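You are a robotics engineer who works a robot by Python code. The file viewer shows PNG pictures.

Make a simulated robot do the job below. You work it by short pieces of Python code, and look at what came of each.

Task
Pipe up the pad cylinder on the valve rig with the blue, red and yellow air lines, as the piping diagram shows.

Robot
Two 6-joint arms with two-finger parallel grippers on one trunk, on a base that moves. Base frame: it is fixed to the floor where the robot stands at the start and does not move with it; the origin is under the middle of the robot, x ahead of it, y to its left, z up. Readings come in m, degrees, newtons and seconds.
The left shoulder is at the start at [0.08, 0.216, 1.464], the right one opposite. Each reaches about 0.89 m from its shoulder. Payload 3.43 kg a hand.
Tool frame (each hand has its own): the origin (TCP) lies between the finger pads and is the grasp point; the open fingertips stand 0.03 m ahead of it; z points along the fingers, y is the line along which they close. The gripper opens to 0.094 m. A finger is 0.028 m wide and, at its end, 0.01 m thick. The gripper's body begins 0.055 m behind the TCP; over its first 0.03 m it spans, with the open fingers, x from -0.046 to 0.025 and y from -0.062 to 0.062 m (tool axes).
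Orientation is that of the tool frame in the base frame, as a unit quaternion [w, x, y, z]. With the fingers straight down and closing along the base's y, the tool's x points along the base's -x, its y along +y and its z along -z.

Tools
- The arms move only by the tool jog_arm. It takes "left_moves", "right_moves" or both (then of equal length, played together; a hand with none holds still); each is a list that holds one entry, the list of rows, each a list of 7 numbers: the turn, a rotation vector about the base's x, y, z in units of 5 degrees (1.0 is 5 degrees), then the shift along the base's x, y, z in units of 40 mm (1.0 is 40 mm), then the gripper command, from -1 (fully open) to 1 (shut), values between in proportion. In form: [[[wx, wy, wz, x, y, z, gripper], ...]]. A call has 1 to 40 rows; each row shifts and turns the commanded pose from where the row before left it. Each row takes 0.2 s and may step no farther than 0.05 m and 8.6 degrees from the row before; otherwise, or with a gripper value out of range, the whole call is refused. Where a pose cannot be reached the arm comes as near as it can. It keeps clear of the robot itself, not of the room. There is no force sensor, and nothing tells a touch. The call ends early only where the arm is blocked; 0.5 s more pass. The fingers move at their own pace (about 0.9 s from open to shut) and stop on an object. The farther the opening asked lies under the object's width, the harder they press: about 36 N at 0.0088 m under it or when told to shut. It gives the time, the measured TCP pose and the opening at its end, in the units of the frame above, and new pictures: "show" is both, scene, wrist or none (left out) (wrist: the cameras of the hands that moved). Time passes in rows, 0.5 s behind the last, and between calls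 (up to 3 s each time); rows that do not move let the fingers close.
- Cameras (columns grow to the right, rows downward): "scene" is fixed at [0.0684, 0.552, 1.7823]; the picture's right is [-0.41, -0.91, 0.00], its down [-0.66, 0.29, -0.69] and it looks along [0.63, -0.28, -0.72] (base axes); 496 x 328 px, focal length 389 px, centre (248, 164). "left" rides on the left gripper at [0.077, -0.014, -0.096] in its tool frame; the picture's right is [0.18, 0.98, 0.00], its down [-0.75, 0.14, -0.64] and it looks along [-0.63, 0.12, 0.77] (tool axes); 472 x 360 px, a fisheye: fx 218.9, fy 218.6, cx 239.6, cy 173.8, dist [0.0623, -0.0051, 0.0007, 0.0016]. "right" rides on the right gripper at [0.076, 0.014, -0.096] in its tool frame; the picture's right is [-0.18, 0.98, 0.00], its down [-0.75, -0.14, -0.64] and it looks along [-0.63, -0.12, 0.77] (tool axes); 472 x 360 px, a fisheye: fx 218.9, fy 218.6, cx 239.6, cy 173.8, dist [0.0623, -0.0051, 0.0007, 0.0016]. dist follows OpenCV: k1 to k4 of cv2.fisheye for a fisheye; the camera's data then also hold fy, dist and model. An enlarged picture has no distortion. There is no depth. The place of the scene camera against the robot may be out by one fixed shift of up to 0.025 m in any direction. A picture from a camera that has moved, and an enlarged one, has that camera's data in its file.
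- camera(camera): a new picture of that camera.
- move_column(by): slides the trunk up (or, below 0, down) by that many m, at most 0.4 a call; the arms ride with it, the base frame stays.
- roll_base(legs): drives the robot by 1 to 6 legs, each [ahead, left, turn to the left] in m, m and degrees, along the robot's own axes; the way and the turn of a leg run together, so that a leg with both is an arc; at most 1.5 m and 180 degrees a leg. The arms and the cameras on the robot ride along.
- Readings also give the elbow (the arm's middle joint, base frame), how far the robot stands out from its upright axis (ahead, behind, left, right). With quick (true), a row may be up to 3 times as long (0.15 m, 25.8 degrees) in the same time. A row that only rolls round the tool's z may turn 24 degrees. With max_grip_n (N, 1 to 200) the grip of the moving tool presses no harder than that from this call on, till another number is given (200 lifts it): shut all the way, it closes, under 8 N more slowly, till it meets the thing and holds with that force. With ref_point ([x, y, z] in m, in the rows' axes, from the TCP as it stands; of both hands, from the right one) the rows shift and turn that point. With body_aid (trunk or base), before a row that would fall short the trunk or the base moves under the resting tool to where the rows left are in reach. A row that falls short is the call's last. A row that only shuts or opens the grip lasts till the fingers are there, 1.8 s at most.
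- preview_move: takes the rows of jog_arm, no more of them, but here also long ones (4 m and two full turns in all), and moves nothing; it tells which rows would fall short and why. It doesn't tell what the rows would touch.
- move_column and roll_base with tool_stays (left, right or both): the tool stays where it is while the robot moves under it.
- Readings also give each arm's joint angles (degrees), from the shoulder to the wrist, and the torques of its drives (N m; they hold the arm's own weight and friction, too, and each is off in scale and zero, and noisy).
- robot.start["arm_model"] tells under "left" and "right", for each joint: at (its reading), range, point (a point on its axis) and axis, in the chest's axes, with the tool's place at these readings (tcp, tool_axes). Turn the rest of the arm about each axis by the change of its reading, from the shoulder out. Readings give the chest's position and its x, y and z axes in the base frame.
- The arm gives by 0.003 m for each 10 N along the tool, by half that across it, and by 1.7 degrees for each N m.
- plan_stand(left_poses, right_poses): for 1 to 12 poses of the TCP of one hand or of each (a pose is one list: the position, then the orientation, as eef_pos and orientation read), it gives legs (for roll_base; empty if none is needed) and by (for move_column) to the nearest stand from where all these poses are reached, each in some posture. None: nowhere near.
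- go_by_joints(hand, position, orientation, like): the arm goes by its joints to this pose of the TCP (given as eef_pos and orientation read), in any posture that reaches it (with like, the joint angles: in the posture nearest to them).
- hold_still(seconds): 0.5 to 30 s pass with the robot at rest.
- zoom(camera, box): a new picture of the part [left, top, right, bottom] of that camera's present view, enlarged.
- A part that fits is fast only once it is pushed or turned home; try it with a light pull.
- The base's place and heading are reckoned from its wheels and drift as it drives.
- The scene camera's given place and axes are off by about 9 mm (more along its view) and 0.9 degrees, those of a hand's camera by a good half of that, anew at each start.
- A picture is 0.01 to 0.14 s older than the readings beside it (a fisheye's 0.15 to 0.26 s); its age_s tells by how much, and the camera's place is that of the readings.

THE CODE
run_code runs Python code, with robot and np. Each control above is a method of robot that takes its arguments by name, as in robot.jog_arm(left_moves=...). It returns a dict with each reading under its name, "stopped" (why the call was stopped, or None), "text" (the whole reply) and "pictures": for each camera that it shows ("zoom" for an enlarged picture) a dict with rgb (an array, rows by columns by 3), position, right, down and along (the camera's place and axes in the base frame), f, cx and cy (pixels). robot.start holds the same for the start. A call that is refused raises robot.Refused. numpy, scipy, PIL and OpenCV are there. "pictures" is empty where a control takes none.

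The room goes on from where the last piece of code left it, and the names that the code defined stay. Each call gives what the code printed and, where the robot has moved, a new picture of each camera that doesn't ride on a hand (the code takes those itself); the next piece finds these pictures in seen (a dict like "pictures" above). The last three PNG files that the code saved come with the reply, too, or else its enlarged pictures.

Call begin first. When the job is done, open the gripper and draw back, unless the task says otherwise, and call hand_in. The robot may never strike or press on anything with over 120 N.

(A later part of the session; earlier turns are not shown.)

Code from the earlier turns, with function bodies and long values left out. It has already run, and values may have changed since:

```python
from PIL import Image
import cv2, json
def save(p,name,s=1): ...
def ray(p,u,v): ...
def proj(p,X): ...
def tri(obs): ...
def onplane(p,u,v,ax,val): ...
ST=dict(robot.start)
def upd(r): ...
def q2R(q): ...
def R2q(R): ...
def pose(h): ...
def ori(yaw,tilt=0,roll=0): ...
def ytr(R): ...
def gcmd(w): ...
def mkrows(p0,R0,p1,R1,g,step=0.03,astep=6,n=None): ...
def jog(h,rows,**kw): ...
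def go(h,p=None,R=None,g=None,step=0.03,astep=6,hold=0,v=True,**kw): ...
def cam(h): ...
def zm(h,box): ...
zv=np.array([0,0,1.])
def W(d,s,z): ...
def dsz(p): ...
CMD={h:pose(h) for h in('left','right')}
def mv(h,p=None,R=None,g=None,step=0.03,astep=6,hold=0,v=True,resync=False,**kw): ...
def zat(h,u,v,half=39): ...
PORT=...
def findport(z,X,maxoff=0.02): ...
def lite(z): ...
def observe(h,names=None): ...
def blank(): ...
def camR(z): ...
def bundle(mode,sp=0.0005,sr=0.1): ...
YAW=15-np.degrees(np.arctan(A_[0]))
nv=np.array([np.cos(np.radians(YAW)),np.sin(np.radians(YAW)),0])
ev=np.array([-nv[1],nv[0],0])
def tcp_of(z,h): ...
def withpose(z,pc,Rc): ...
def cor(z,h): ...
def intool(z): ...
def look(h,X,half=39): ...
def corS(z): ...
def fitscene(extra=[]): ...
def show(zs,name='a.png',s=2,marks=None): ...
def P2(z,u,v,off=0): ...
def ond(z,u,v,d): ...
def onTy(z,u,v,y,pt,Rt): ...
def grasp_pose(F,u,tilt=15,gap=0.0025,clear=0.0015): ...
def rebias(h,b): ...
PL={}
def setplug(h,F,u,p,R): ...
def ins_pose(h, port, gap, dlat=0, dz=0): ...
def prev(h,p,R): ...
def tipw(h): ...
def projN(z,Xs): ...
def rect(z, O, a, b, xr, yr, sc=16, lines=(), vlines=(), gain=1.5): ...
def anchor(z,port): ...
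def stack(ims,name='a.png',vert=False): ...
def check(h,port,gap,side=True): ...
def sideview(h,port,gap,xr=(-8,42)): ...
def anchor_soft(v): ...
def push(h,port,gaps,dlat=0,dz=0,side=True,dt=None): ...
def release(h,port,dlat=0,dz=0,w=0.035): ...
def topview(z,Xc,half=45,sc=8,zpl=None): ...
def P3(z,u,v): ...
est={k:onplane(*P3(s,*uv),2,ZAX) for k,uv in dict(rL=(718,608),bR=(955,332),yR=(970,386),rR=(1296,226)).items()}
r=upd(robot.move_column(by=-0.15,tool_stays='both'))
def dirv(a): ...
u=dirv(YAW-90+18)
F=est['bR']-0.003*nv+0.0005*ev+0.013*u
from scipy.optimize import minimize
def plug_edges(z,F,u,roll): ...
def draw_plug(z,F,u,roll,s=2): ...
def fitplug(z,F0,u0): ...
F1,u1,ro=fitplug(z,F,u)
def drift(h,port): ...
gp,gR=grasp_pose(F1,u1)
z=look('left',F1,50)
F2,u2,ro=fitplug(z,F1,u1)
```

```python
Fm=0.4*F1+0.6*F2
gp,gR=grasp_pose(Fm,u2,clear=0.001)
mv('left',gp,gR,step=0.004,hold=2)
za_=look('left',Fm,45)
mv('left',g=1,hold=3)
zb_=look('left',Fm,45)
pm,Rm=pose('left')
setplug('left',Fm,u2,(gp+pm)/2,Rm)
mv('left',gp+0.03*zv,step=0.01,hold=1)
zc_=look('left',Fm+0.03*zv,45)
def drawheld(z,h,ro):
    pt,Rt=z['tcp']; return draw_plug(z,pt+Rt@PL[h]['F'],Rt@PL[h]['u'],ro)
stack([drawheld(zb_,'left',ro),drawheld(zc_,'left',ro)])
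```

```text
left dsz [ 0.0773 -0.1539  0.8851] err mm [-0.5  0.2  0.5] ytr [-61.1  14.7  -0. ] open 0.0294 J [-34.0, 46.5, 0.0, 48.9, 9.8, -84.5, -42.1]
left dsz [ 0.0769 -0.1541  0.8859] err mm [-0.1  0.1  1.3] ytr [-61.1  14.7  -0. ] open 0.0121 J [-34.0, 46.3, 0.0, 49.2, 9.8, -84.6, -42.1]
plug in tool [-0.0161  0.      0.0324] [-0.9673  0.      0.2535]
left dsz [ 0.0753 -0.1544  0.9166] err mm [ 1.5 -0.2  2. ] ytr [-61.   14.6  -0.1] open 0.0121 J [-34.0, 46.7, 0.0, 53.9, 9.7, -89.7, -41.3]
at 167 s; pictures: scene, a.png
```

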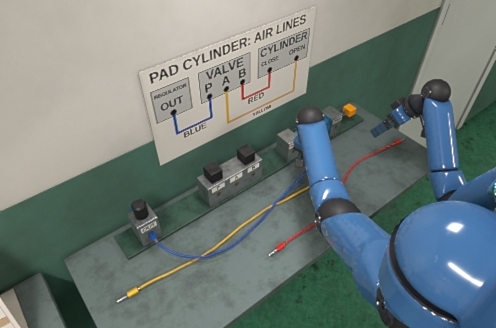

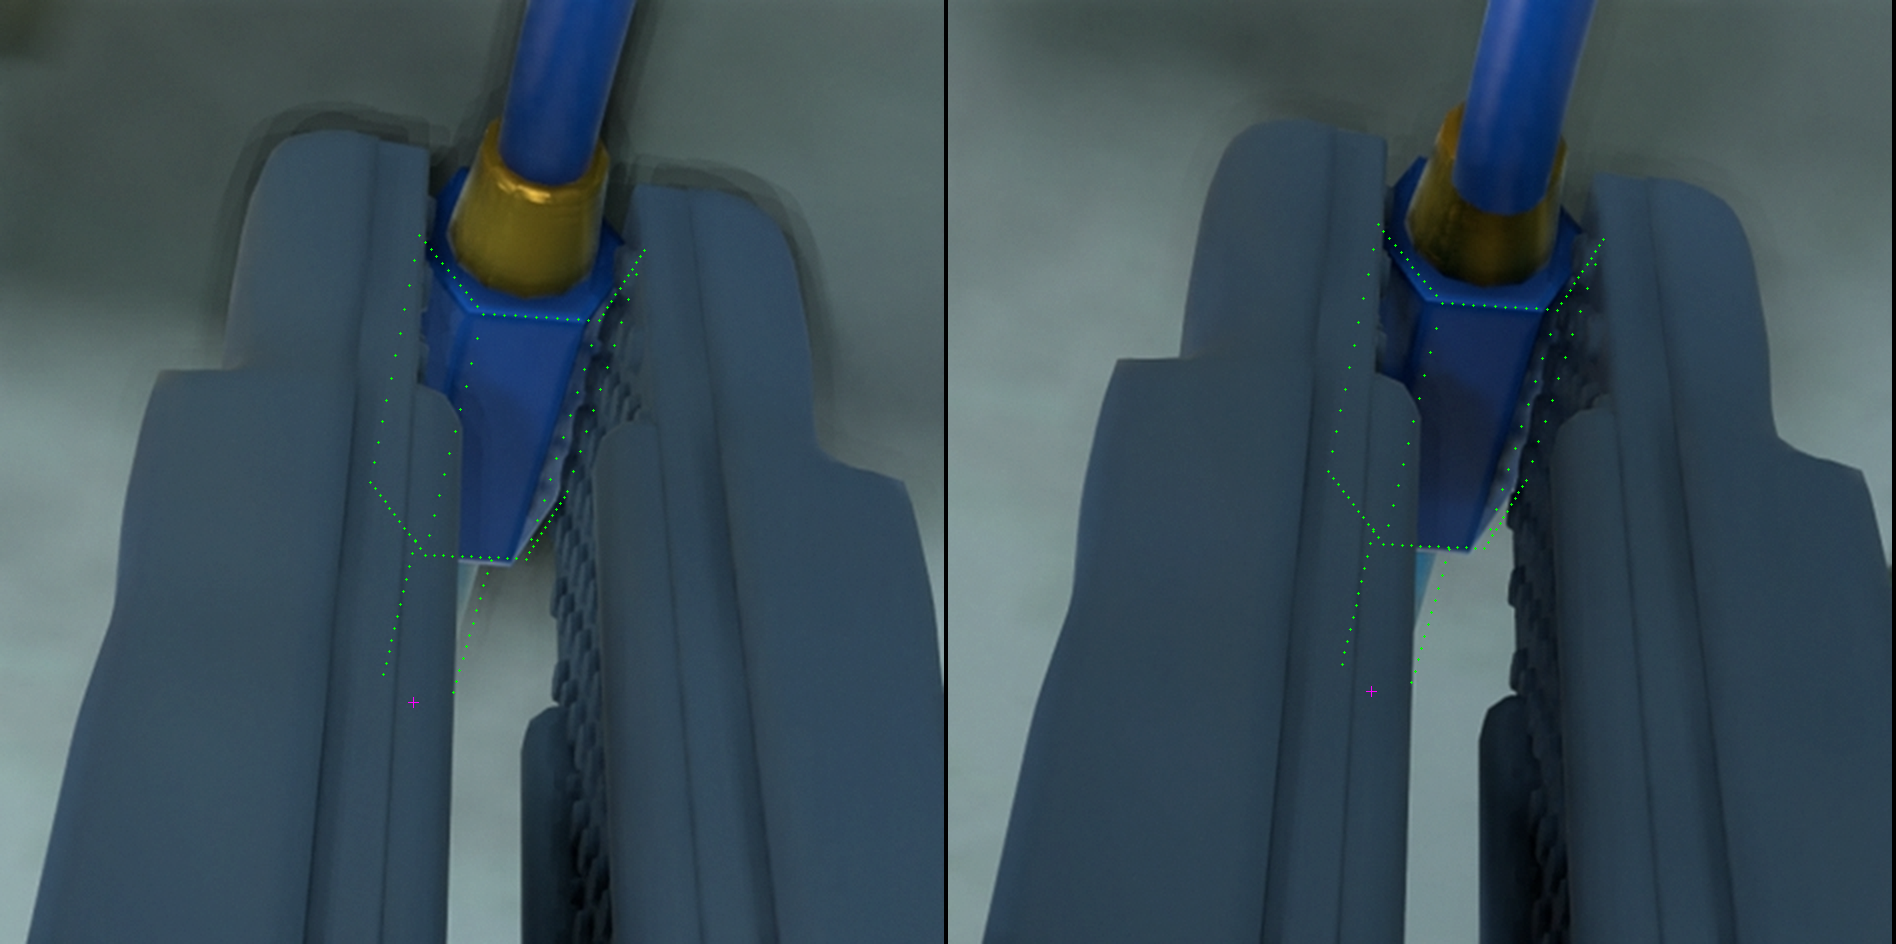

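```python
PL['left']['F'][1]=-0.0007
rebias('left',[0,0,0.0008])
mv('left',W(0.095,-0.12,0.99),ori(YAW-70,15),step=0.015)
mv('left',W(0.085,0.02,1.0),ori(YAW-50,15),step=0.015,astep=4)
s1=corS(zm('scene',[90,90,430,328]))
mv('left',W(0.085,0.13,0.995),ori(YAW-15,15),step=0.015,astep=4)
p,R=ins_pose('left','P',0.03)
mv('left',p+0.03*zv,R,step=0.01,astep=4)
mv('left',p,R,step=0.01,hold=2)
s2=corS(zm('scene',[90,90,430,328])); show([s1,s2],'b.png',2); save(cam('left'),'a.png',2)
```

```text
left dsz [ 0.0951 -0.1208  0.9899] err mm [-0.1 -0.8 -0.1] ytr [-56.3  14.8   0.2] open 0.0121 J [-32.5, 42.6, 0.0, 75.3, 9.4, -106.0, -35.4]
left dsz [0.0853 0.018  1.0004] err mm [-0.3 -2.   0.4] ytr [-36.4  14.6  -0. ] open 0.0121 J [-20.1, 34.6, 0.0, 92.6, 8.4, -114.5, -27.0]
left dsz [0.0846 0.1291 0.9928] err mm [ 0.4 -0.9 -2.2] ytr [-1.6 15.1  0.2] open 0.0121 J [-11.1, 29.0, 0.0, 101.2, 1.3, -115.2, -4.8]
left dsz [0.0833 0.1482 0.9579] err mm [ 0.5 -0.9 -0.7] ytr [13.6 14.7  0.2] open 0.0121 J [-10.4, 25.9, 0.0, 99.2, -2.6, -110.5, 7.6]
left dsz [0.084  0.1491 0.9299] err mm [-0.2  0.   1.3] ytr [13.5 14.7  0.2] open 0.0121 J [-10.5, 23.9, 0.0, 96.8, -2.5, -106.1, 7.8]
at 177 s; pictures: scene, b.png, a.png
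```

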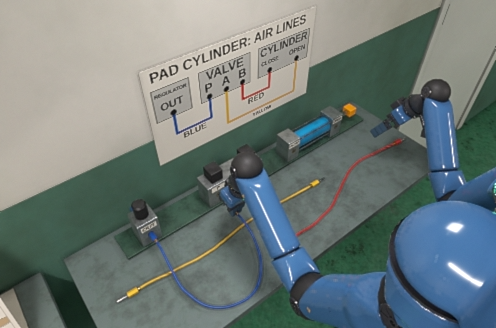

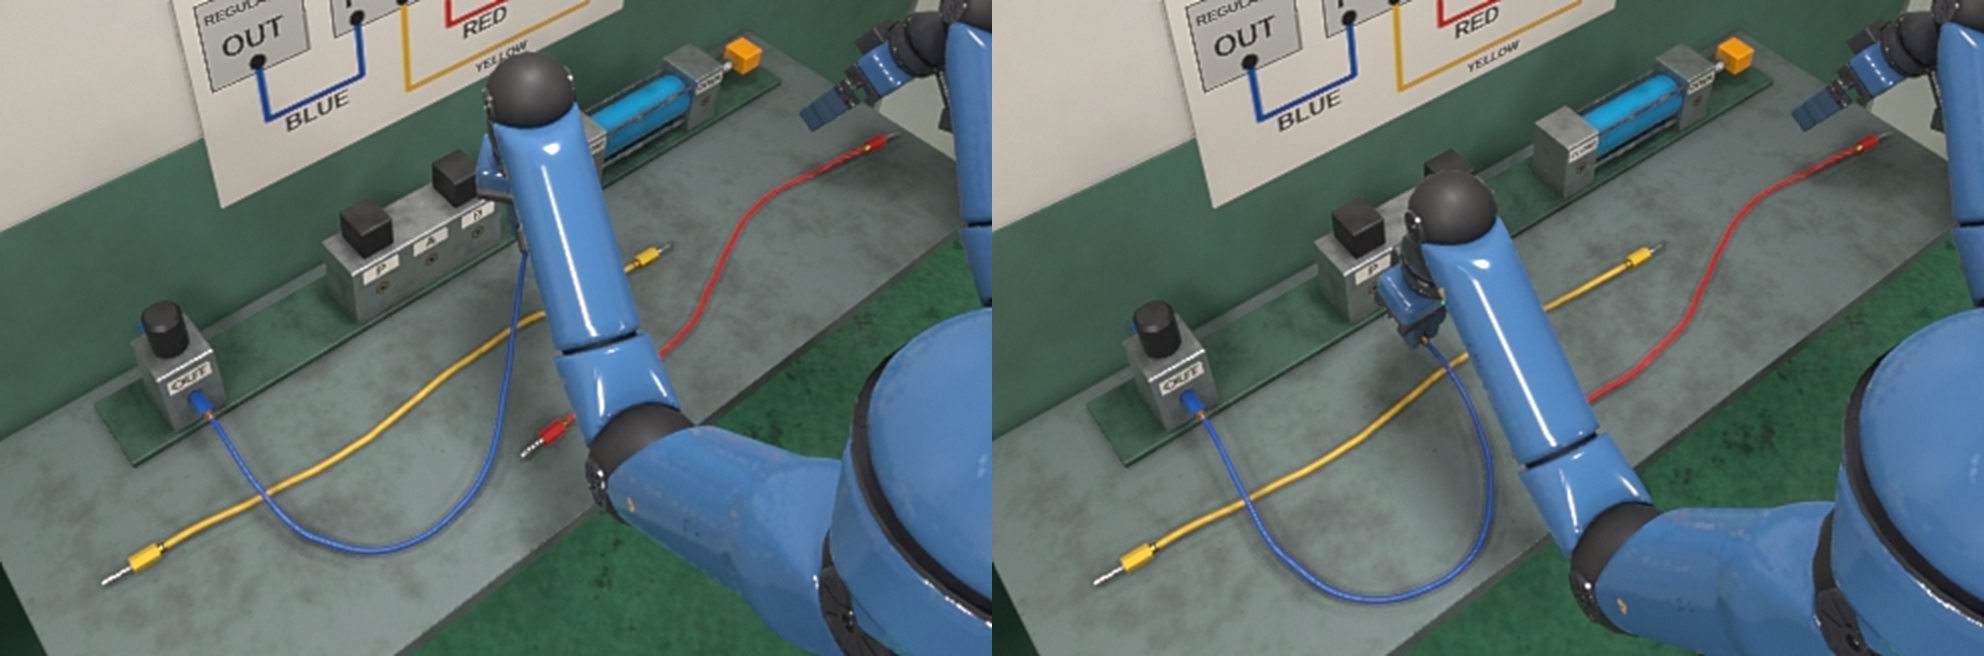

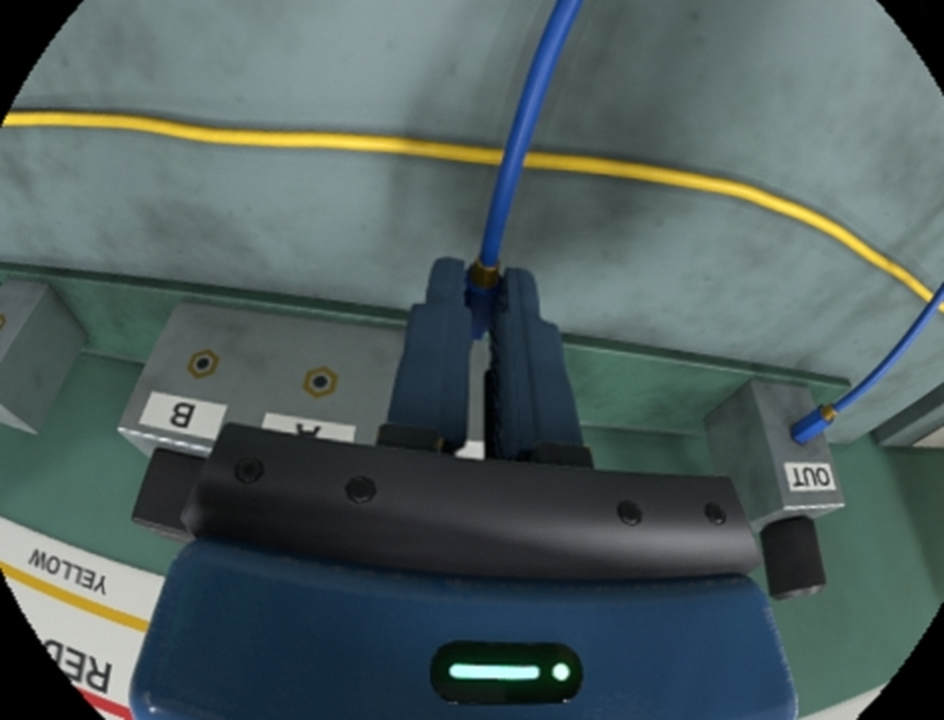

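```python
def viewer(h,port,back=0.18,dd=0.11,zz=0.94):
    sg=1 if h=='right' else -1
    return W(dd,dsz(PORT[port])[1]-sg*back,zz),ori(YAW+sg*72,35)
p1,R1=viewer('right','P')
mv('right',W(0.13,-0.15,0.96),ori(YAW+45,35),astep=7)
mv('right',p1,R1,hold=2)
p,R=ins_pose('left','P',0.006); mv('left',p,R,step=0.005,hold=2)
check('left','P',0.006)
```

```text
right dsz [ 0.1313 -0.1469  0.9578] err mm [-1.3  3.1 -2.2] ytr [58.4 34.9  0.1] open 0.0939 J [4.8, 10.5, 0.0, 116.6, 25.8, -101.1, -37.1]
right dsz [ 0.1117 -0.0297  0.9404] err mm [-1.7  1.9  0.4] ytr [85.6 34.9  0.2] open 0.0939 J [-7.2, 19.5, 0.0, 100.2, 31.4, -100.6, -52.1]
left dsz [0.0611 0.1487 0.9284] err mm [-1.3 -0.4 -0.2] ytr [13.5 14.8  0.2] open 0.012 J [-10.0, 27.3, 0.0, 91.1, -2.4, -103.8, 7.5]
anchor shift mm [-0.2 -0.  -0.3]
at 183 s; pictures: scene, a.png
```

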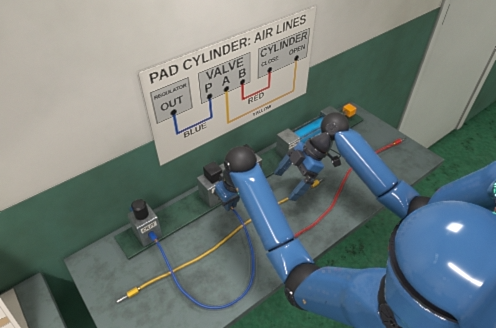

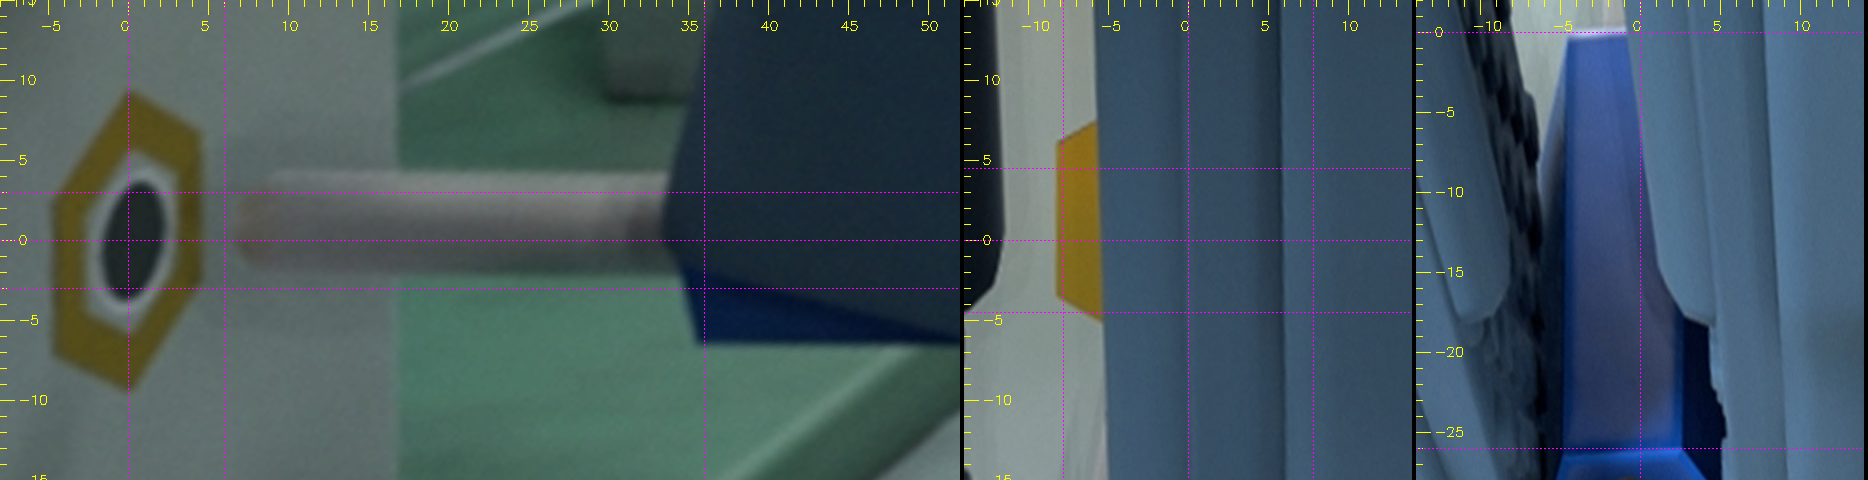

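```python
print(ST['left_joint torques'])
push('left','P',[0.002,-0.005,-0.014],dz=-0.001)
```

```text
[0.34, 16.97, -0.63, 6.95, -0.05, 0.4, -0.01]
left dsz [0.0566 0.1493 0.9268] err mm [-0.8  0.2 -0.8] ytr [13.5 14.7  0.2] open 0.012 J [-10.1, 27.9, 0.0, 89.8, -2.4, -103.1, 7.5]
   gap 0.002 tq [-0.06, 18.15, -0.94, 6.53, -0.13, 0.45, -0.03]
left dsz [0.0496 0.1496 0.9273] err mm [-0.7  0.5 -0.3] ytr [13.4 14.7  0.2] open 0.012 J [-9.8, 28.9, 0.0, 88.1, -2.3, -102.4, 7.3]
   gap -0.005 tq [0.77, 17.68, -0.92, 6.62, -0.05, 0.46, -0.11]
left dsz [0.0425 0.1488 0.9272] err mm [-2.7 -0.3 -0.4] ytr [13.4 14.6  0.1] open 0.012 J [-9.8, 30.3, 0.0, 85.8, -2.3, -101.8, 7.3]
   gap -0.014 tq [0.4, 19.92, -0.95, 7.07, -0.2, 1.01, -0.06]
at 186 s; pictures: scene, a.png
```

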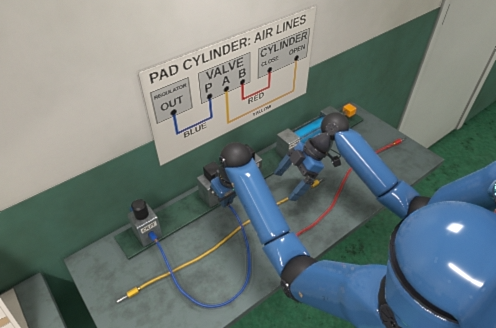

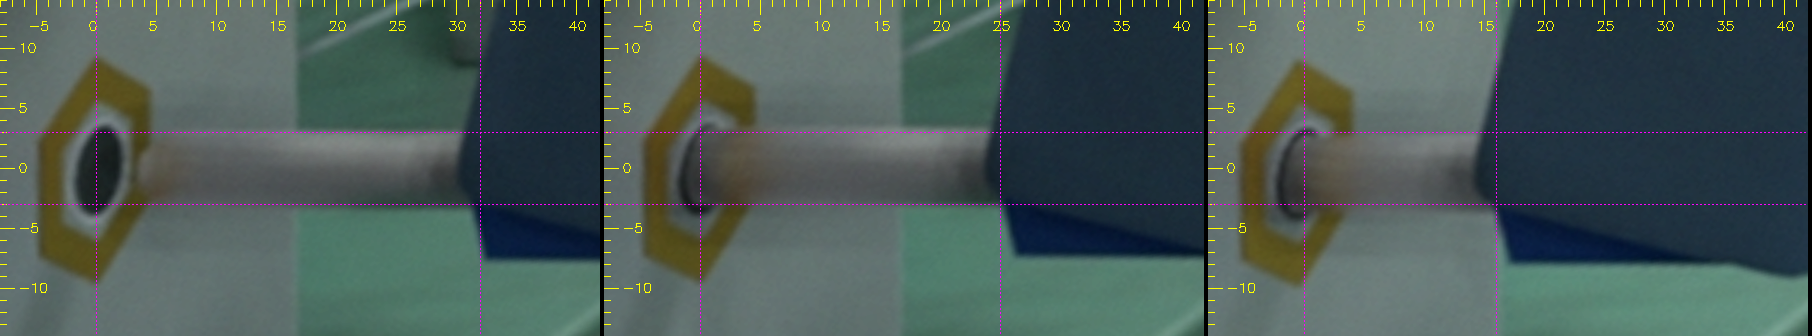

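```python
push('left','P',[-0.022,-0.029,-0.035],dz=-0.001,dt=[0.3,0.8,1.1]); im1=np.array(Image.open('a.png'))
push('left','P',[-0.038,-0.0405,-0.043],dz=-0.001,dt=[1.2,1.5,1.8]); im2=np.array(Image.open('a.png'))
stack([im1,im2],vert=True)
```

```text
left dsz [0.0362 0.1483 0.9268] err mm [-4.2 -0.8 -0.6] ytr [13.5 14.5  0.3] open 0.012 J [-9.7, 31.4, 0.0, 83.8, -2.3, -101.0, 7.3]
   gap -0.022 tq [0.26, 20.24, -0.84, 7.28, -0.04, 1.37, -0.11]
left dsz [0.0293 0.1491 0.9268] err mm [-4.1  0.  -0.4] ytr [13.7 14.7  0.1] open 0.012 J [-9.6, 32.2, 0.0, 82.4, -2.2, -100.1, 7.3]
   gap -0.029 tq [0.45, 22.42, -0.59, 7.12, -0.23, 2.68, -0.13]
left dsz [0.0237 0.1489 0.9281] err mm [-4.4 -0.2  1. ] ytr [13.5 14.8 -0. ] open 0.012 J [-9.5, 32.9, 0.0, 81.0, -2.1, -99.4, 7.3]
   gap -0.035 tq [1.33, 23.05, -1.29, 7.59, -0.22, 2.57, -0.06]
left dsz [0.0235 0.1484 0.9272] err mm [-7.1 -0.7  0.2] ytr [13.7 14.7  0.1] open 0.012 J [-9.4, 33.3, 0.0, 80.3, -2.0, -99.2, 7.3]
   gap -0.038 tq [1.67, 24.32, -0.96, 7.61, -0.42, 3.34, -0.08]
left dsz [0.0235 0.1481 0.9272] err mm [-9.4 -1.   0.3] ytr [13.6 14.6  0.2] open 0.012 J [-9.5, 33.6, 0.0, 79.7, -2.2, -99.0, 7.4]
   gap -0.0405 tq [1.73, 26.98, -1.07, 8.43, -0.68, 4.39, -0.1]
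left dsz [0.0235 0.1481 0.9273] err mm [-11.8  -1.    0.5] ytr [13.6 14.5  0.2] open 0.012 J [-9.5, 33.7, 0.0, 79.4, -2.2, -99.0, 7.4]
   gap -0.043 tq [2.31, 29.28, -0.83, 8.6, -0.67, 5.56, -0.08]
at 192 s; pictures: scene, a.png
```

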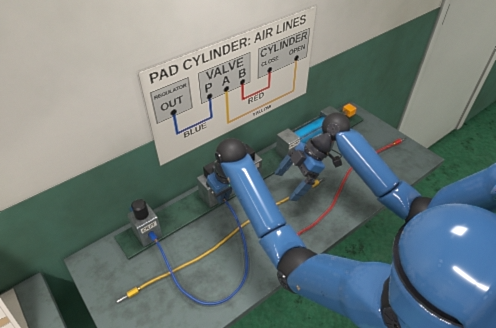

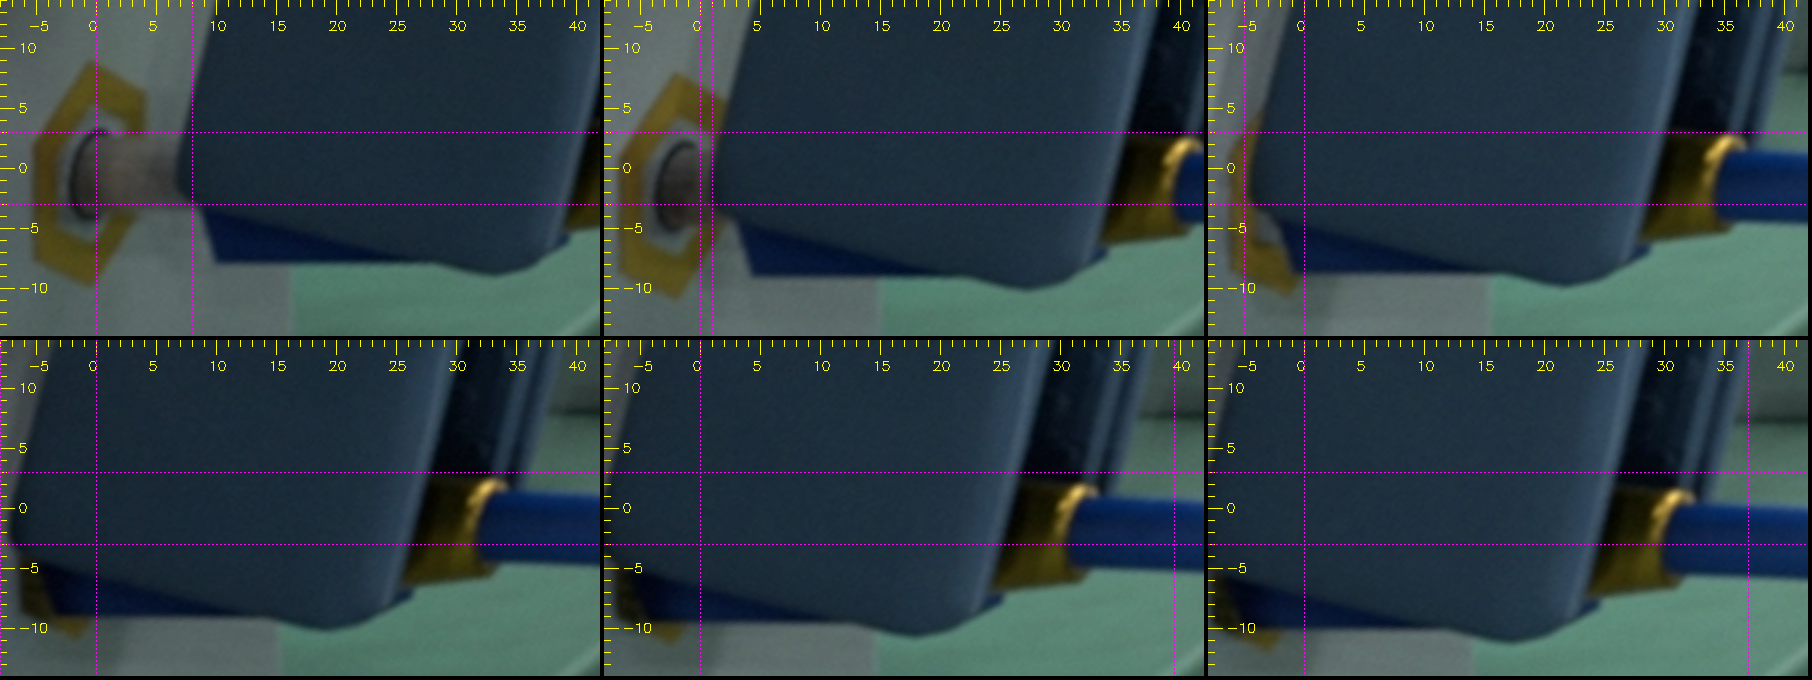

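```python
push('left','P',[-0.030,-0.026],dz=-0.001,dt=[0,-0.4],side=False)
release('left','P',0,-0.001)
v=look('right',PORT['P']-0.015*nv,39); z=look('left',PORT['P']-0.015*nv,39); show([v,z])
mv('right',W(0.13,-0.15,0.96),ori(YAW+45,35),astep=7)
mv('right',W(0.15,-0.42,0.98),ori(YAW,30),astep=7)
mv('left',W(0.15,0.5,0.99),ori(YAW,30),astep=7)
s=corS(zm('scene',[90,90,430,328])); show([s],'b.png',3)
```

```text
left dsz [0.0237 0.1482 0.9271] err mm [ 0.2 -0.9 -0.5] ytr [13.7 14.8  0.1] open 0.012 J [-9.5, 32.8, 0.0, 81.4, -2.2, -99.5, 7.4]
   gap -0.03 tq [-0.15, 17.09, -0.69, 5.64, -0.07, -0.03, -0.05]
left dsz [0.0228 0.1482 0.9263] err mm [ 4.8 -0.9 -1.4] ytr [13.8 14.9  0. ] open 0.012 J [-9.5, 32.5, 0.0, 82.2, -2.1, -99.8, 7.5]
   gap -0.026 tq [-0.74, 15.49, -1.05, 5.74, 0.19, -1.77, -0.05]
left dsz [0.0244 0.1487 0.9274] err mm [-0.6 -0.4 -0.2] ytr [13.5 14.8 -0. ] open 0.012 J [-9.4, 32.8, 0.0, 81.3, -2.0, -99.6, 7.4]
left dsz [0.0249 0.1494 0.927 ] err mm [-1.1  0.3 -0.6] ytr [13.7 14.7  0.1] open 0.0349 J [-9.4, 32.8, 0.0, 81.4, -2.1, -99.8, 7.3]
left dsz [0.0298 0.1492 0.9316] err mm [0.  0.1 0. ] ytr [13.7 14.7  0.1] open 0.0349 J [-9.5, 32.2, 0.0, 83.3, -2.1, -101.0, 7.3]
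left dsz [0.0589 0.1478 0.9861] err mm [-0.1 -1.3 -1.5] ytr [13.7 14.7  0.1] open 0.0349 J [-10.0, 31.6, 0.0, 95.2, -2.4, -112.3, 7.3]
right dsz [ 0.1327 -0.1509  0.9608] err mm [-2.7 -0.9  0.8] ytr [58.3 35.1  0. ] open 0.0939 J [5.1, 10.5, 0.0, 117.0, 26.0, -101.2, -37.2]
right dsz [ 0.1509 -0.4204  0.9783] err mm [-0.9 -0.4 -1.7] ytr [13.4 30.1 -0.2] open 0.0939 J [33.5, 15.9, 0.0, 115.4, 15.8, -104.6, -24.2]
left dsz [0.1518 0.4994 0.9908] err mm [-1.8 -0.6  0.8] ytr [13.7 30.   0.2] open 0.0349 J [36.8, 23.1, 0.0, 106.3, 18.5, -104.1, -29.7]
at 206 s; pictures: scene, a.png, b.png
```

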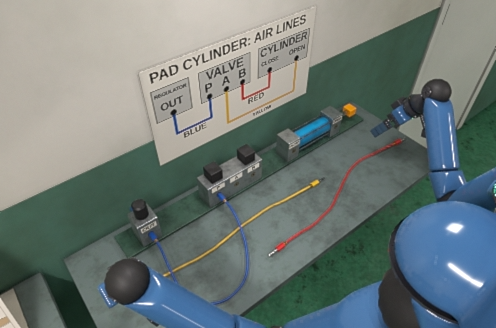

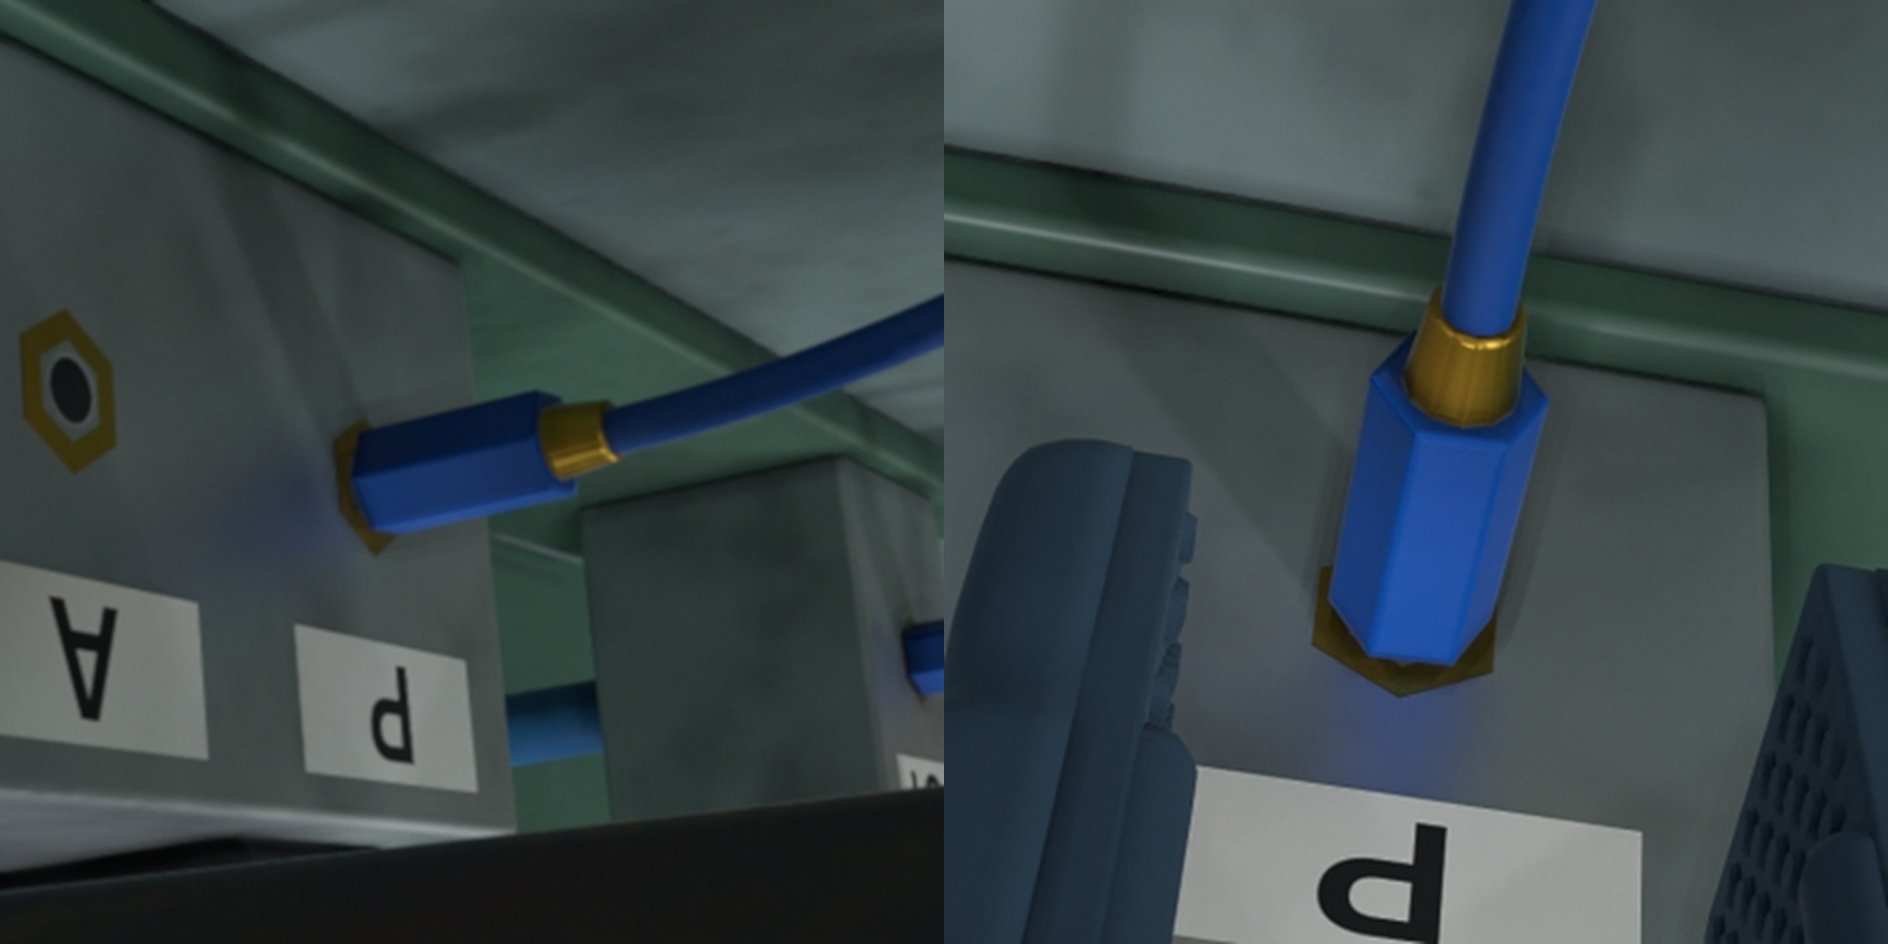

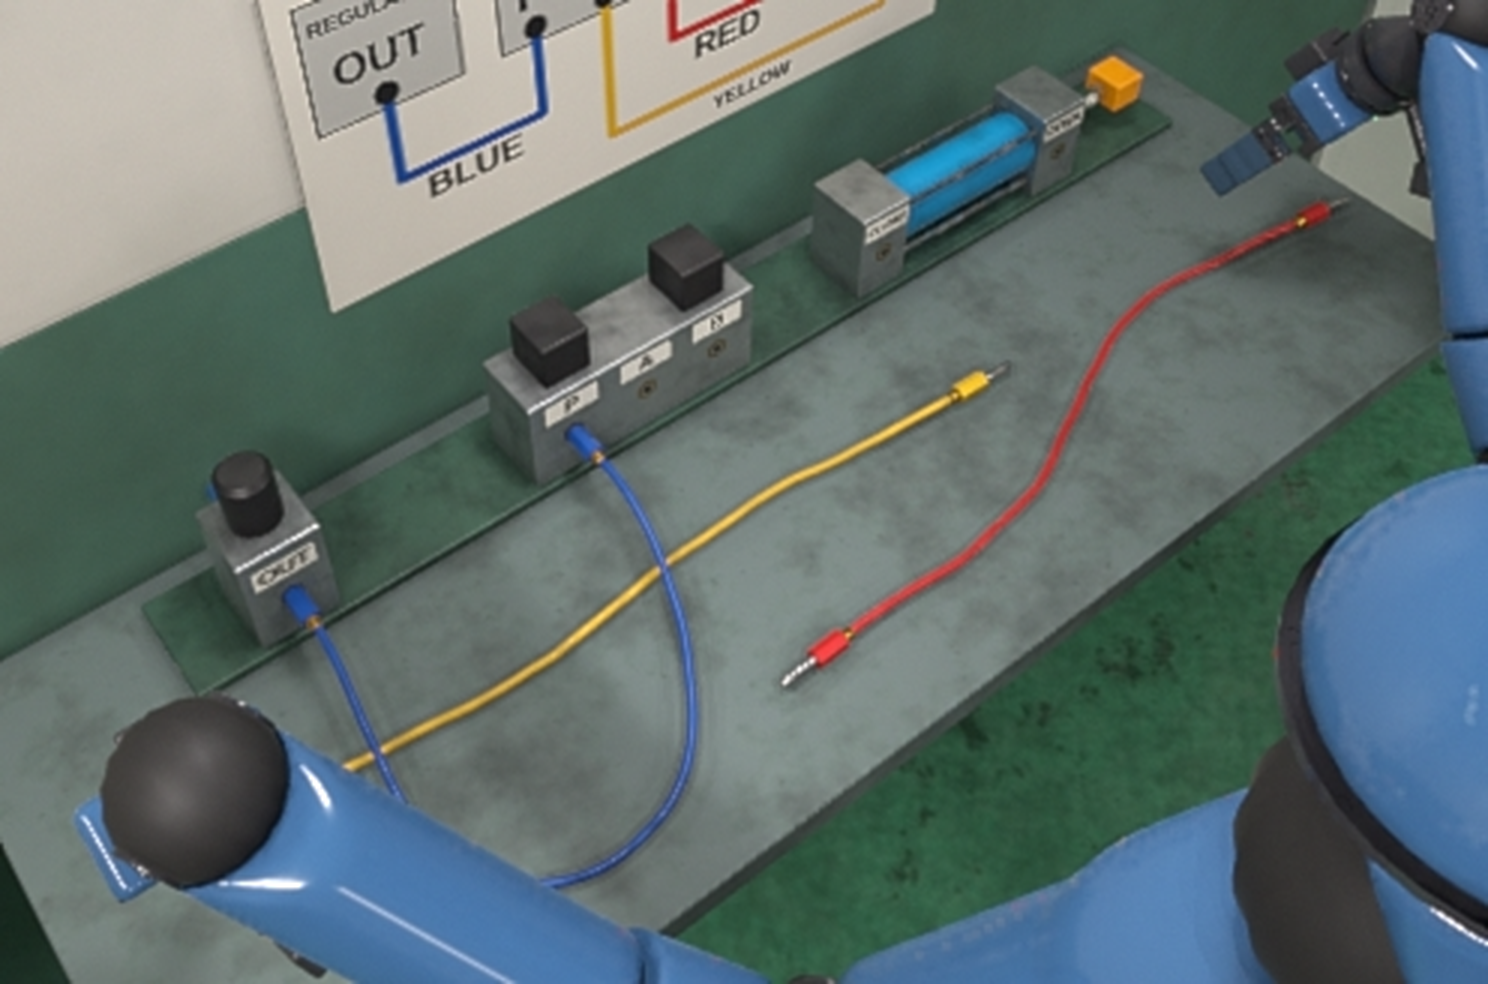

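```python
rebias('right',[-0.0016,0.0005,-0.0007]); rebias('left',[-0.0005,-0.0005,0])
def hover(h,F,u,w=0.034):
    gp,gR=grasp_pose(F,u)
    mv(h,gp+0.07*zv,gR,astep=7,g=gcmd(w))
    mv(h,gp+0.035*zv,gR,hold=2)
    z=look(h,F,50); F1,u1,ro=fitplug(z,F,u); stack([draw_plug(z,F1,u1,ro)]); save(cam(h),'b.png',2)
    return F1,u1,ro
def grab(h,F1,u1,w=0.03):
    gp,gR=grasp_pose(F1,u1)
    mv(h,gp+0.012*zv,gR,g=gcmd(w),step=0.008,hold=2)
    z=look(h,F1,50); F2,u2,ro=fitplug(z,F1,u1); im0=draw_plug(z,F2,u2,ro)
    assert np.linalg.norm(F2-F1)<0.004
    Fm=0.4*F1+0.6*F2
    gp,gR=grasp_pose(Fm,u2,clear=0.001)
    mv(h,gp,gR,step=0.004,hold=2)
    mv(h,g=1,hold=3)
    pm,Rm=pose(h); setplug(h,Fm,u2,(gp+pm)/2,Rm); PL[h]['ro']=ro
    zb_=look(h,Fm,45); stack([im0,drawheld(zb_,h,ro)])
u=dirv(YAW-92); F=est['yR']-0.002*nv+0.013*u
mv('right',W(0.12,-0.2,0.97),ori(YAW-45,22),astep=7)
F1,u1,ro=hover('right',F,u)
```

```text
right dsz [ 0.1174 -0.1993  0.9688] err mm [ 2.6  0.7 -1.2] ytr [-31.7  22.   -0.1] open 0.0939 J [-7.2, 19.7, 0.0, 110.1, -19.6, -115.1, 43.4]
!! right hand out of reach, approached as far as the arm can: row 1 (row 1: joint 5 at its end (1 is at the shoulder); short by 0.006 m and 4.0 degrees)
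right dsz [ 0.1172 -0.1939  0.9672] err mm [  2.5 -67.8  12.1] ytr [-34.6  21.8   0.5] open 0.0341 J [-8.0, 19.9, 0.0, 109.0, -20.2, -115.0, 47.0]
!! right hand out of reach, approached as far as the arm can: row 1 (row 1: joint 5 at its end (1 is at the shoulder); short by 0.005 m and 3.0 degrees)
right dsz [ 0.1179 -0.1898  0.9621] err mm [  1.8 -63.8  42. ] ytr [-37.5  21.9   0.8] open 0.0341 J [-8.7, 19.9, 0.0, 108.1, -20.7, -115.0, 50.6]
fit [np.float64(-1.053), np.float64(-1.021), np.float64(-0.979), np.float64(-0.979), np.float64(-0.979)] F [ 0.1205 -0.1468  0.858 ] yaw -78.5 roll 3.9 shift [-3.  -0.1]
at 209 s; pictures: scene, a.png, b.png
```

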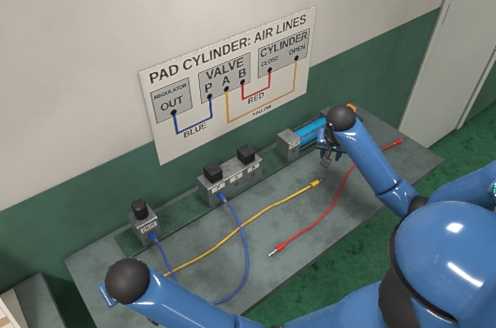

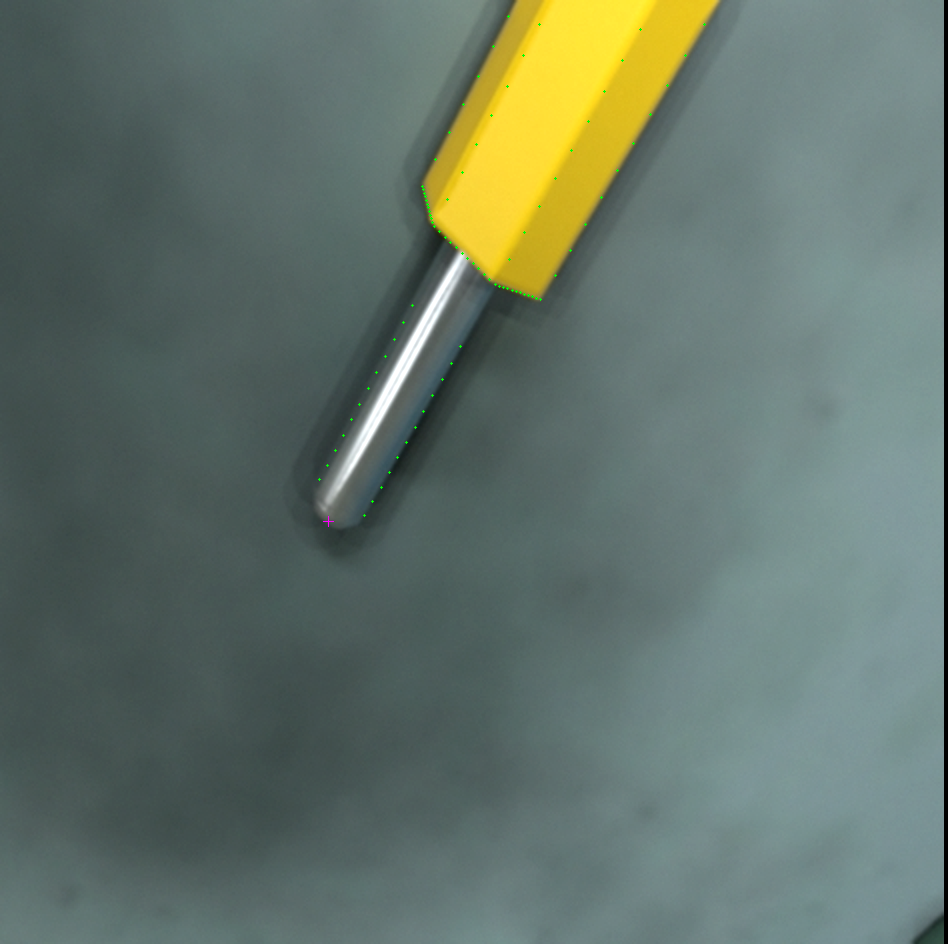

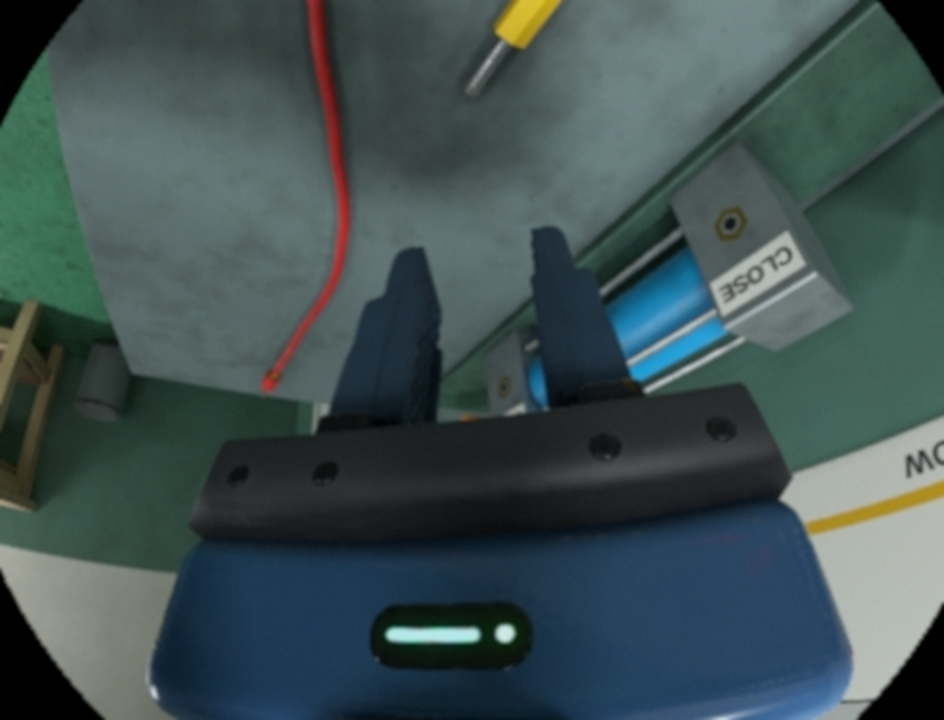

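```python
def feas(h,p,R,cz=None):
    c=np.array(ST['chest position'],float); ax=np.array(ST['chest axes'],float)
    if cz is not None: c[2]=cz
    sh=c+0.0797*ax[0]+(0.2156 if h=='left' else -0.2156)*ax[1]
    w=p-0.205*R[:,2]; d=w-sh; L=np.linalg.norm(d); a,b=0.3644,0.3202
    if L>a+b: return round(L,3),None
    hz=d.copy(); hz[2]=0; hz/=np.linalg.norm(hz); el=np.arcsin(d[2]/L)+np.arccos((L*L+b*b-a*a)/(2*L*b))
    f=hz*np.cos(el)+zv*np.sin(el); return round(float(L),3),round(float(np.degrees(np.arccos(f@R[:,2]))),1)
print(feas('right',*pose('right')),feas('left',*pose('left')))
def column(by):
    r=upd(robot.move_column(by=by))
    for h in CMD:
        CMD[h]=(CMD[h][0]+by*zv,CMD[h][1]); print(h,(pose(h)[0]-CMD[h][0])*1000)
    print(ST['chest position'])
for cz in(1.36,1.40,1.43,1.46):
    gp,gR=grasp_pose(F1,u1)
    print(cz,feas('right',gp+0.07*zv,gR,cz),feas('right',W(0.10,-0.55,0.89),gR,cz),feas('right',W(0.165,-0.49,0.95),gR,cz),feas('right',W(0.024,-0.351,0.928),ori(YAW,15),cz),feas('left',W(0.024,0.018,0.928),ori(YAW,15),cz),feas('left',W(0.225,0.08,0.95),ori(YAW+80,15),cz),feas('left',*viewer('left','OPEN'),cz))
column(0.10)
mv('left',W(0.15,0.5,1.0),ori(YAW,30))
F1,u1,ro=hover('right',F1,u1)
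```

```text
(0.46, 108.9) (0.468, 97.7)
1.36 (0.536, 112.9) (0.632, 81.6) (0.529, 101.9) (0.583, 85.9) (0.611, 82.3) (0.468, 117.7) (0.593, 70.6)
1.4 (0.552, 106.8) (0.651, 74.0) (0.547, 95.6) (0.6, 79.3) (0.627, 75.4) (0.487, 111.2) (0.611, 64.3)
1.43 (0.566, 102.0) (0.666, 67.0) (0.561, 90.8) (0.614, 74.0) (0.641, 69.8) (0.503, 106.3) (0.626, 59.3)
1.46 (0.582, 97.0) (0.681, 56.6) (0.577, 85.7) (0.63, 68.3) (0.656, 63.3) (0.521, 101.2) (0.642, 53.8)
left [-1.4623 -1.3291 -0.5   ]
right [0.9 0.7 0.3]
[0.145, 0.0392, 1.4124]
left dsz [0.1498 0.5006 1.0026] err mm [0.2 0.6 2.6] ytr [13.6 30.   0.2] open 0.0349 J [36.8, 17.4, 0.0, 97.5, 17.8, -90.5, -34.1]
right dsz [ 0.1197 -0.1219  0.9543] err mm [ 0.   1.2 -0.8] ytr [-78.3  14.8  -0.3] open 0.0341 J [-14.8, 23.9, 0.0, 83.0, -15.0, -111.2, 103.4]
right dsz [ 0.1199 -0.1217  0.9207] err mm [-0.2  1.4  0.6] ytr [-78.3  14.8  -0.3] open 0.0341 J [-14.8, 23.1, 0.0, 78.0, -14.4, -105.5, 104.8]
fit [np.float64(-1.388), np.float64(-1.388), np.float64(-1.388), np.float64(-1.386), np.float64(-1.385)] F [ 0.1213 -0.1477  0.858 ] yaw -78.4 roll -0.8 shift [ 0.9 -0.7]
at 215 s; pictures: scene, a.png, b.png
```

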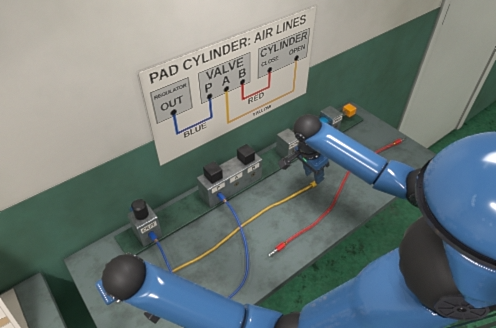

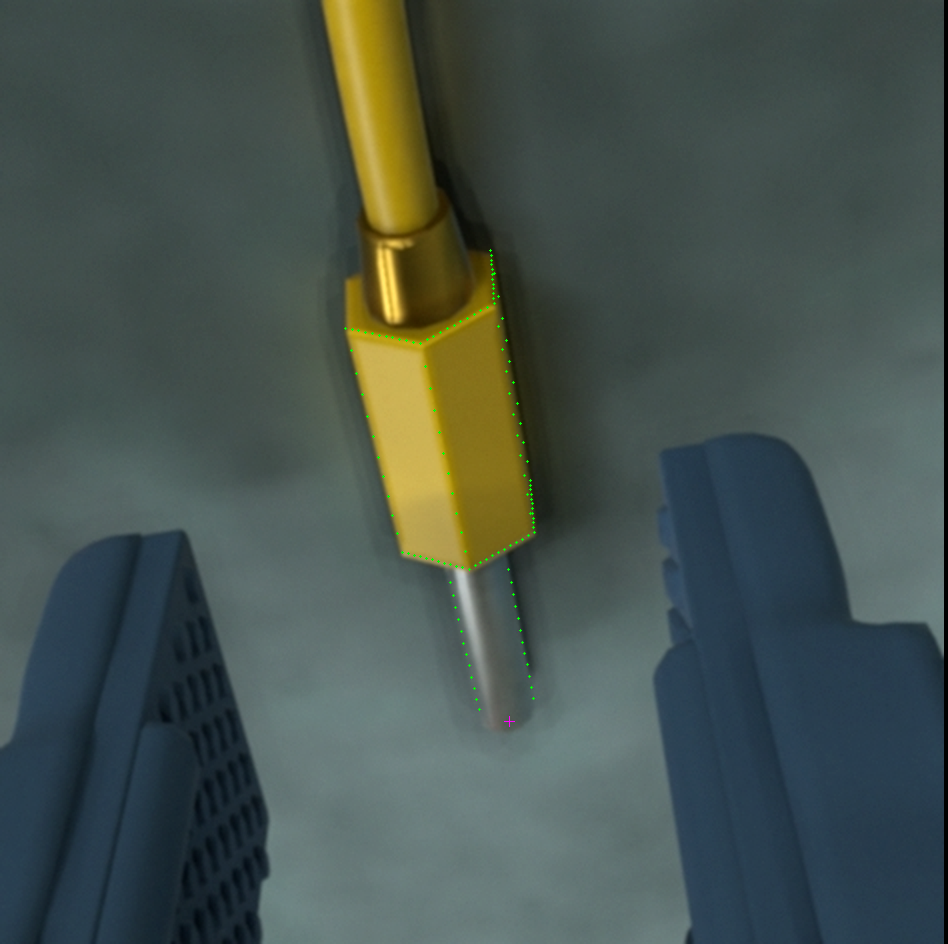

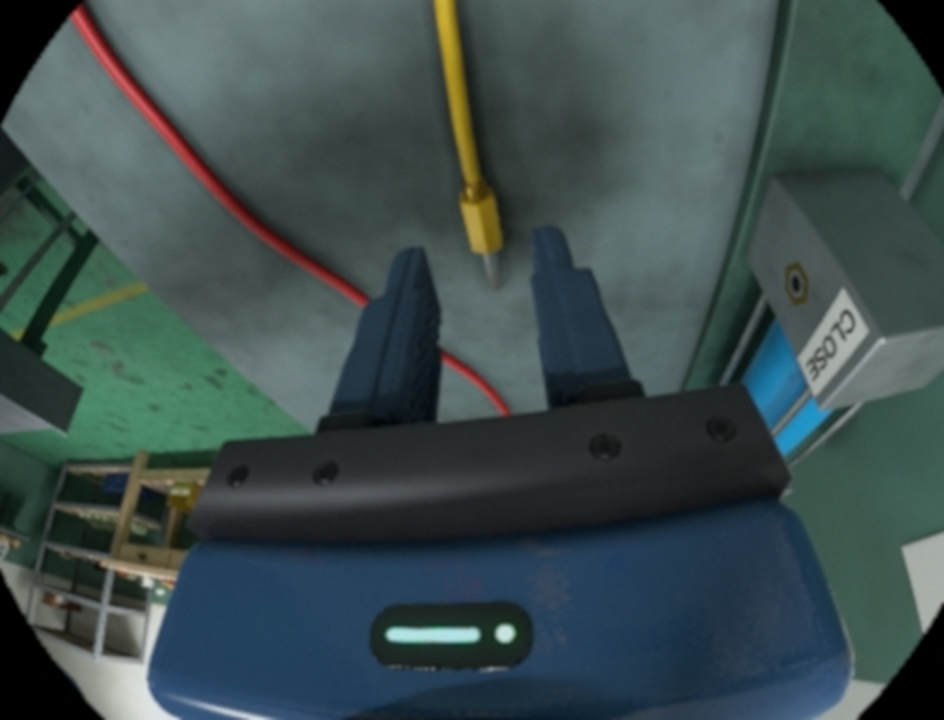

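```python
rebias('right',[0,0.001,0]); rebias('left',[-0.0005,0,0.001])
grab('right',F1,u1)
mv('right',CMD['right'][0]+0.012*zv,step=0.006)
mv('right',W(0.095,-0.24,0.90),ori(YAW-87,15),step=0.01)
s1=corS(zm('scene',[90,90,430,328]))
mv('right',W(0.085,-0.40,0.90),step=0.012)
s2=corS(zm('scene',[90,90,430,328])); show([s1,s2],'b.png',2)
```

```text
right dsz [ 0.1189 -0.126   0.8971] err mm [ 1.6 -2.1 -0. ] ytr [-78.2  14.7  -0.5] open 0.0304 J [-14.4, 22.8, 0.0, 74.0, -14.2, -101.4, 105.5]
fit [np.float64(-1.295), np.float64(-1.295), np.float64(-1.295), np.float64(-1.295), np.float64(-1.295)] F [ 0.1207 -0.1478  0.858 ] yaw -78.2 roll -1.0 shift [-0.   0.5]
right dsz [ 0.1182 -0.1251  0.8856] err mm [ 2.  -1.1  1. ] ytr [-78.4  14.7  -0.4] open 0.0304 J [-14.5, 23.0, 0.0, 71.6, -14.1, -99.3, 106.1]
right dsz [ 0.118  -0.125   0.8852] err mm [ 2.3 -1.1  0.6] ytr [-78.3  14.8  -0.4] open 0.0133 J [-14.5, 23.1, 0.0, 71.5, -14.1, -99.2, 106.1]
plug in tool [-0.0156  0.      0.032 ] [-0.9667  0.      0.2559]
right dsz [ 0.119  -0.126   0.8958] err mm [ 1.2 -2.  -0.8] ytr [-78.3  14.8  -0.4] open 0.0133 J [-14.4, 22.9, 0.0, 73.9, -14.2, -101.4, 105.5]
right dsz [ 0.0929 -0.2415  0.9018] err mm [ 2.1 -1.5  1.8] ytr [-73.4  14.8  -0. ] open 0.0133 J [-0.8, 23.0, 0.0, 74.6, -14.9, -97.2, 87.5]
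right dsz [ 0.0846 -0.4014  0.9   ] err mm [ 0.4 -1.4  0. ] ytr [-73.4  14.8  -0. ] open 0.0133 J [17.0, 28.2, 0.0, 66.2, -14.0, -89.6, 71.1]
at 227 s; pictures: scene, a.png, b.png
```

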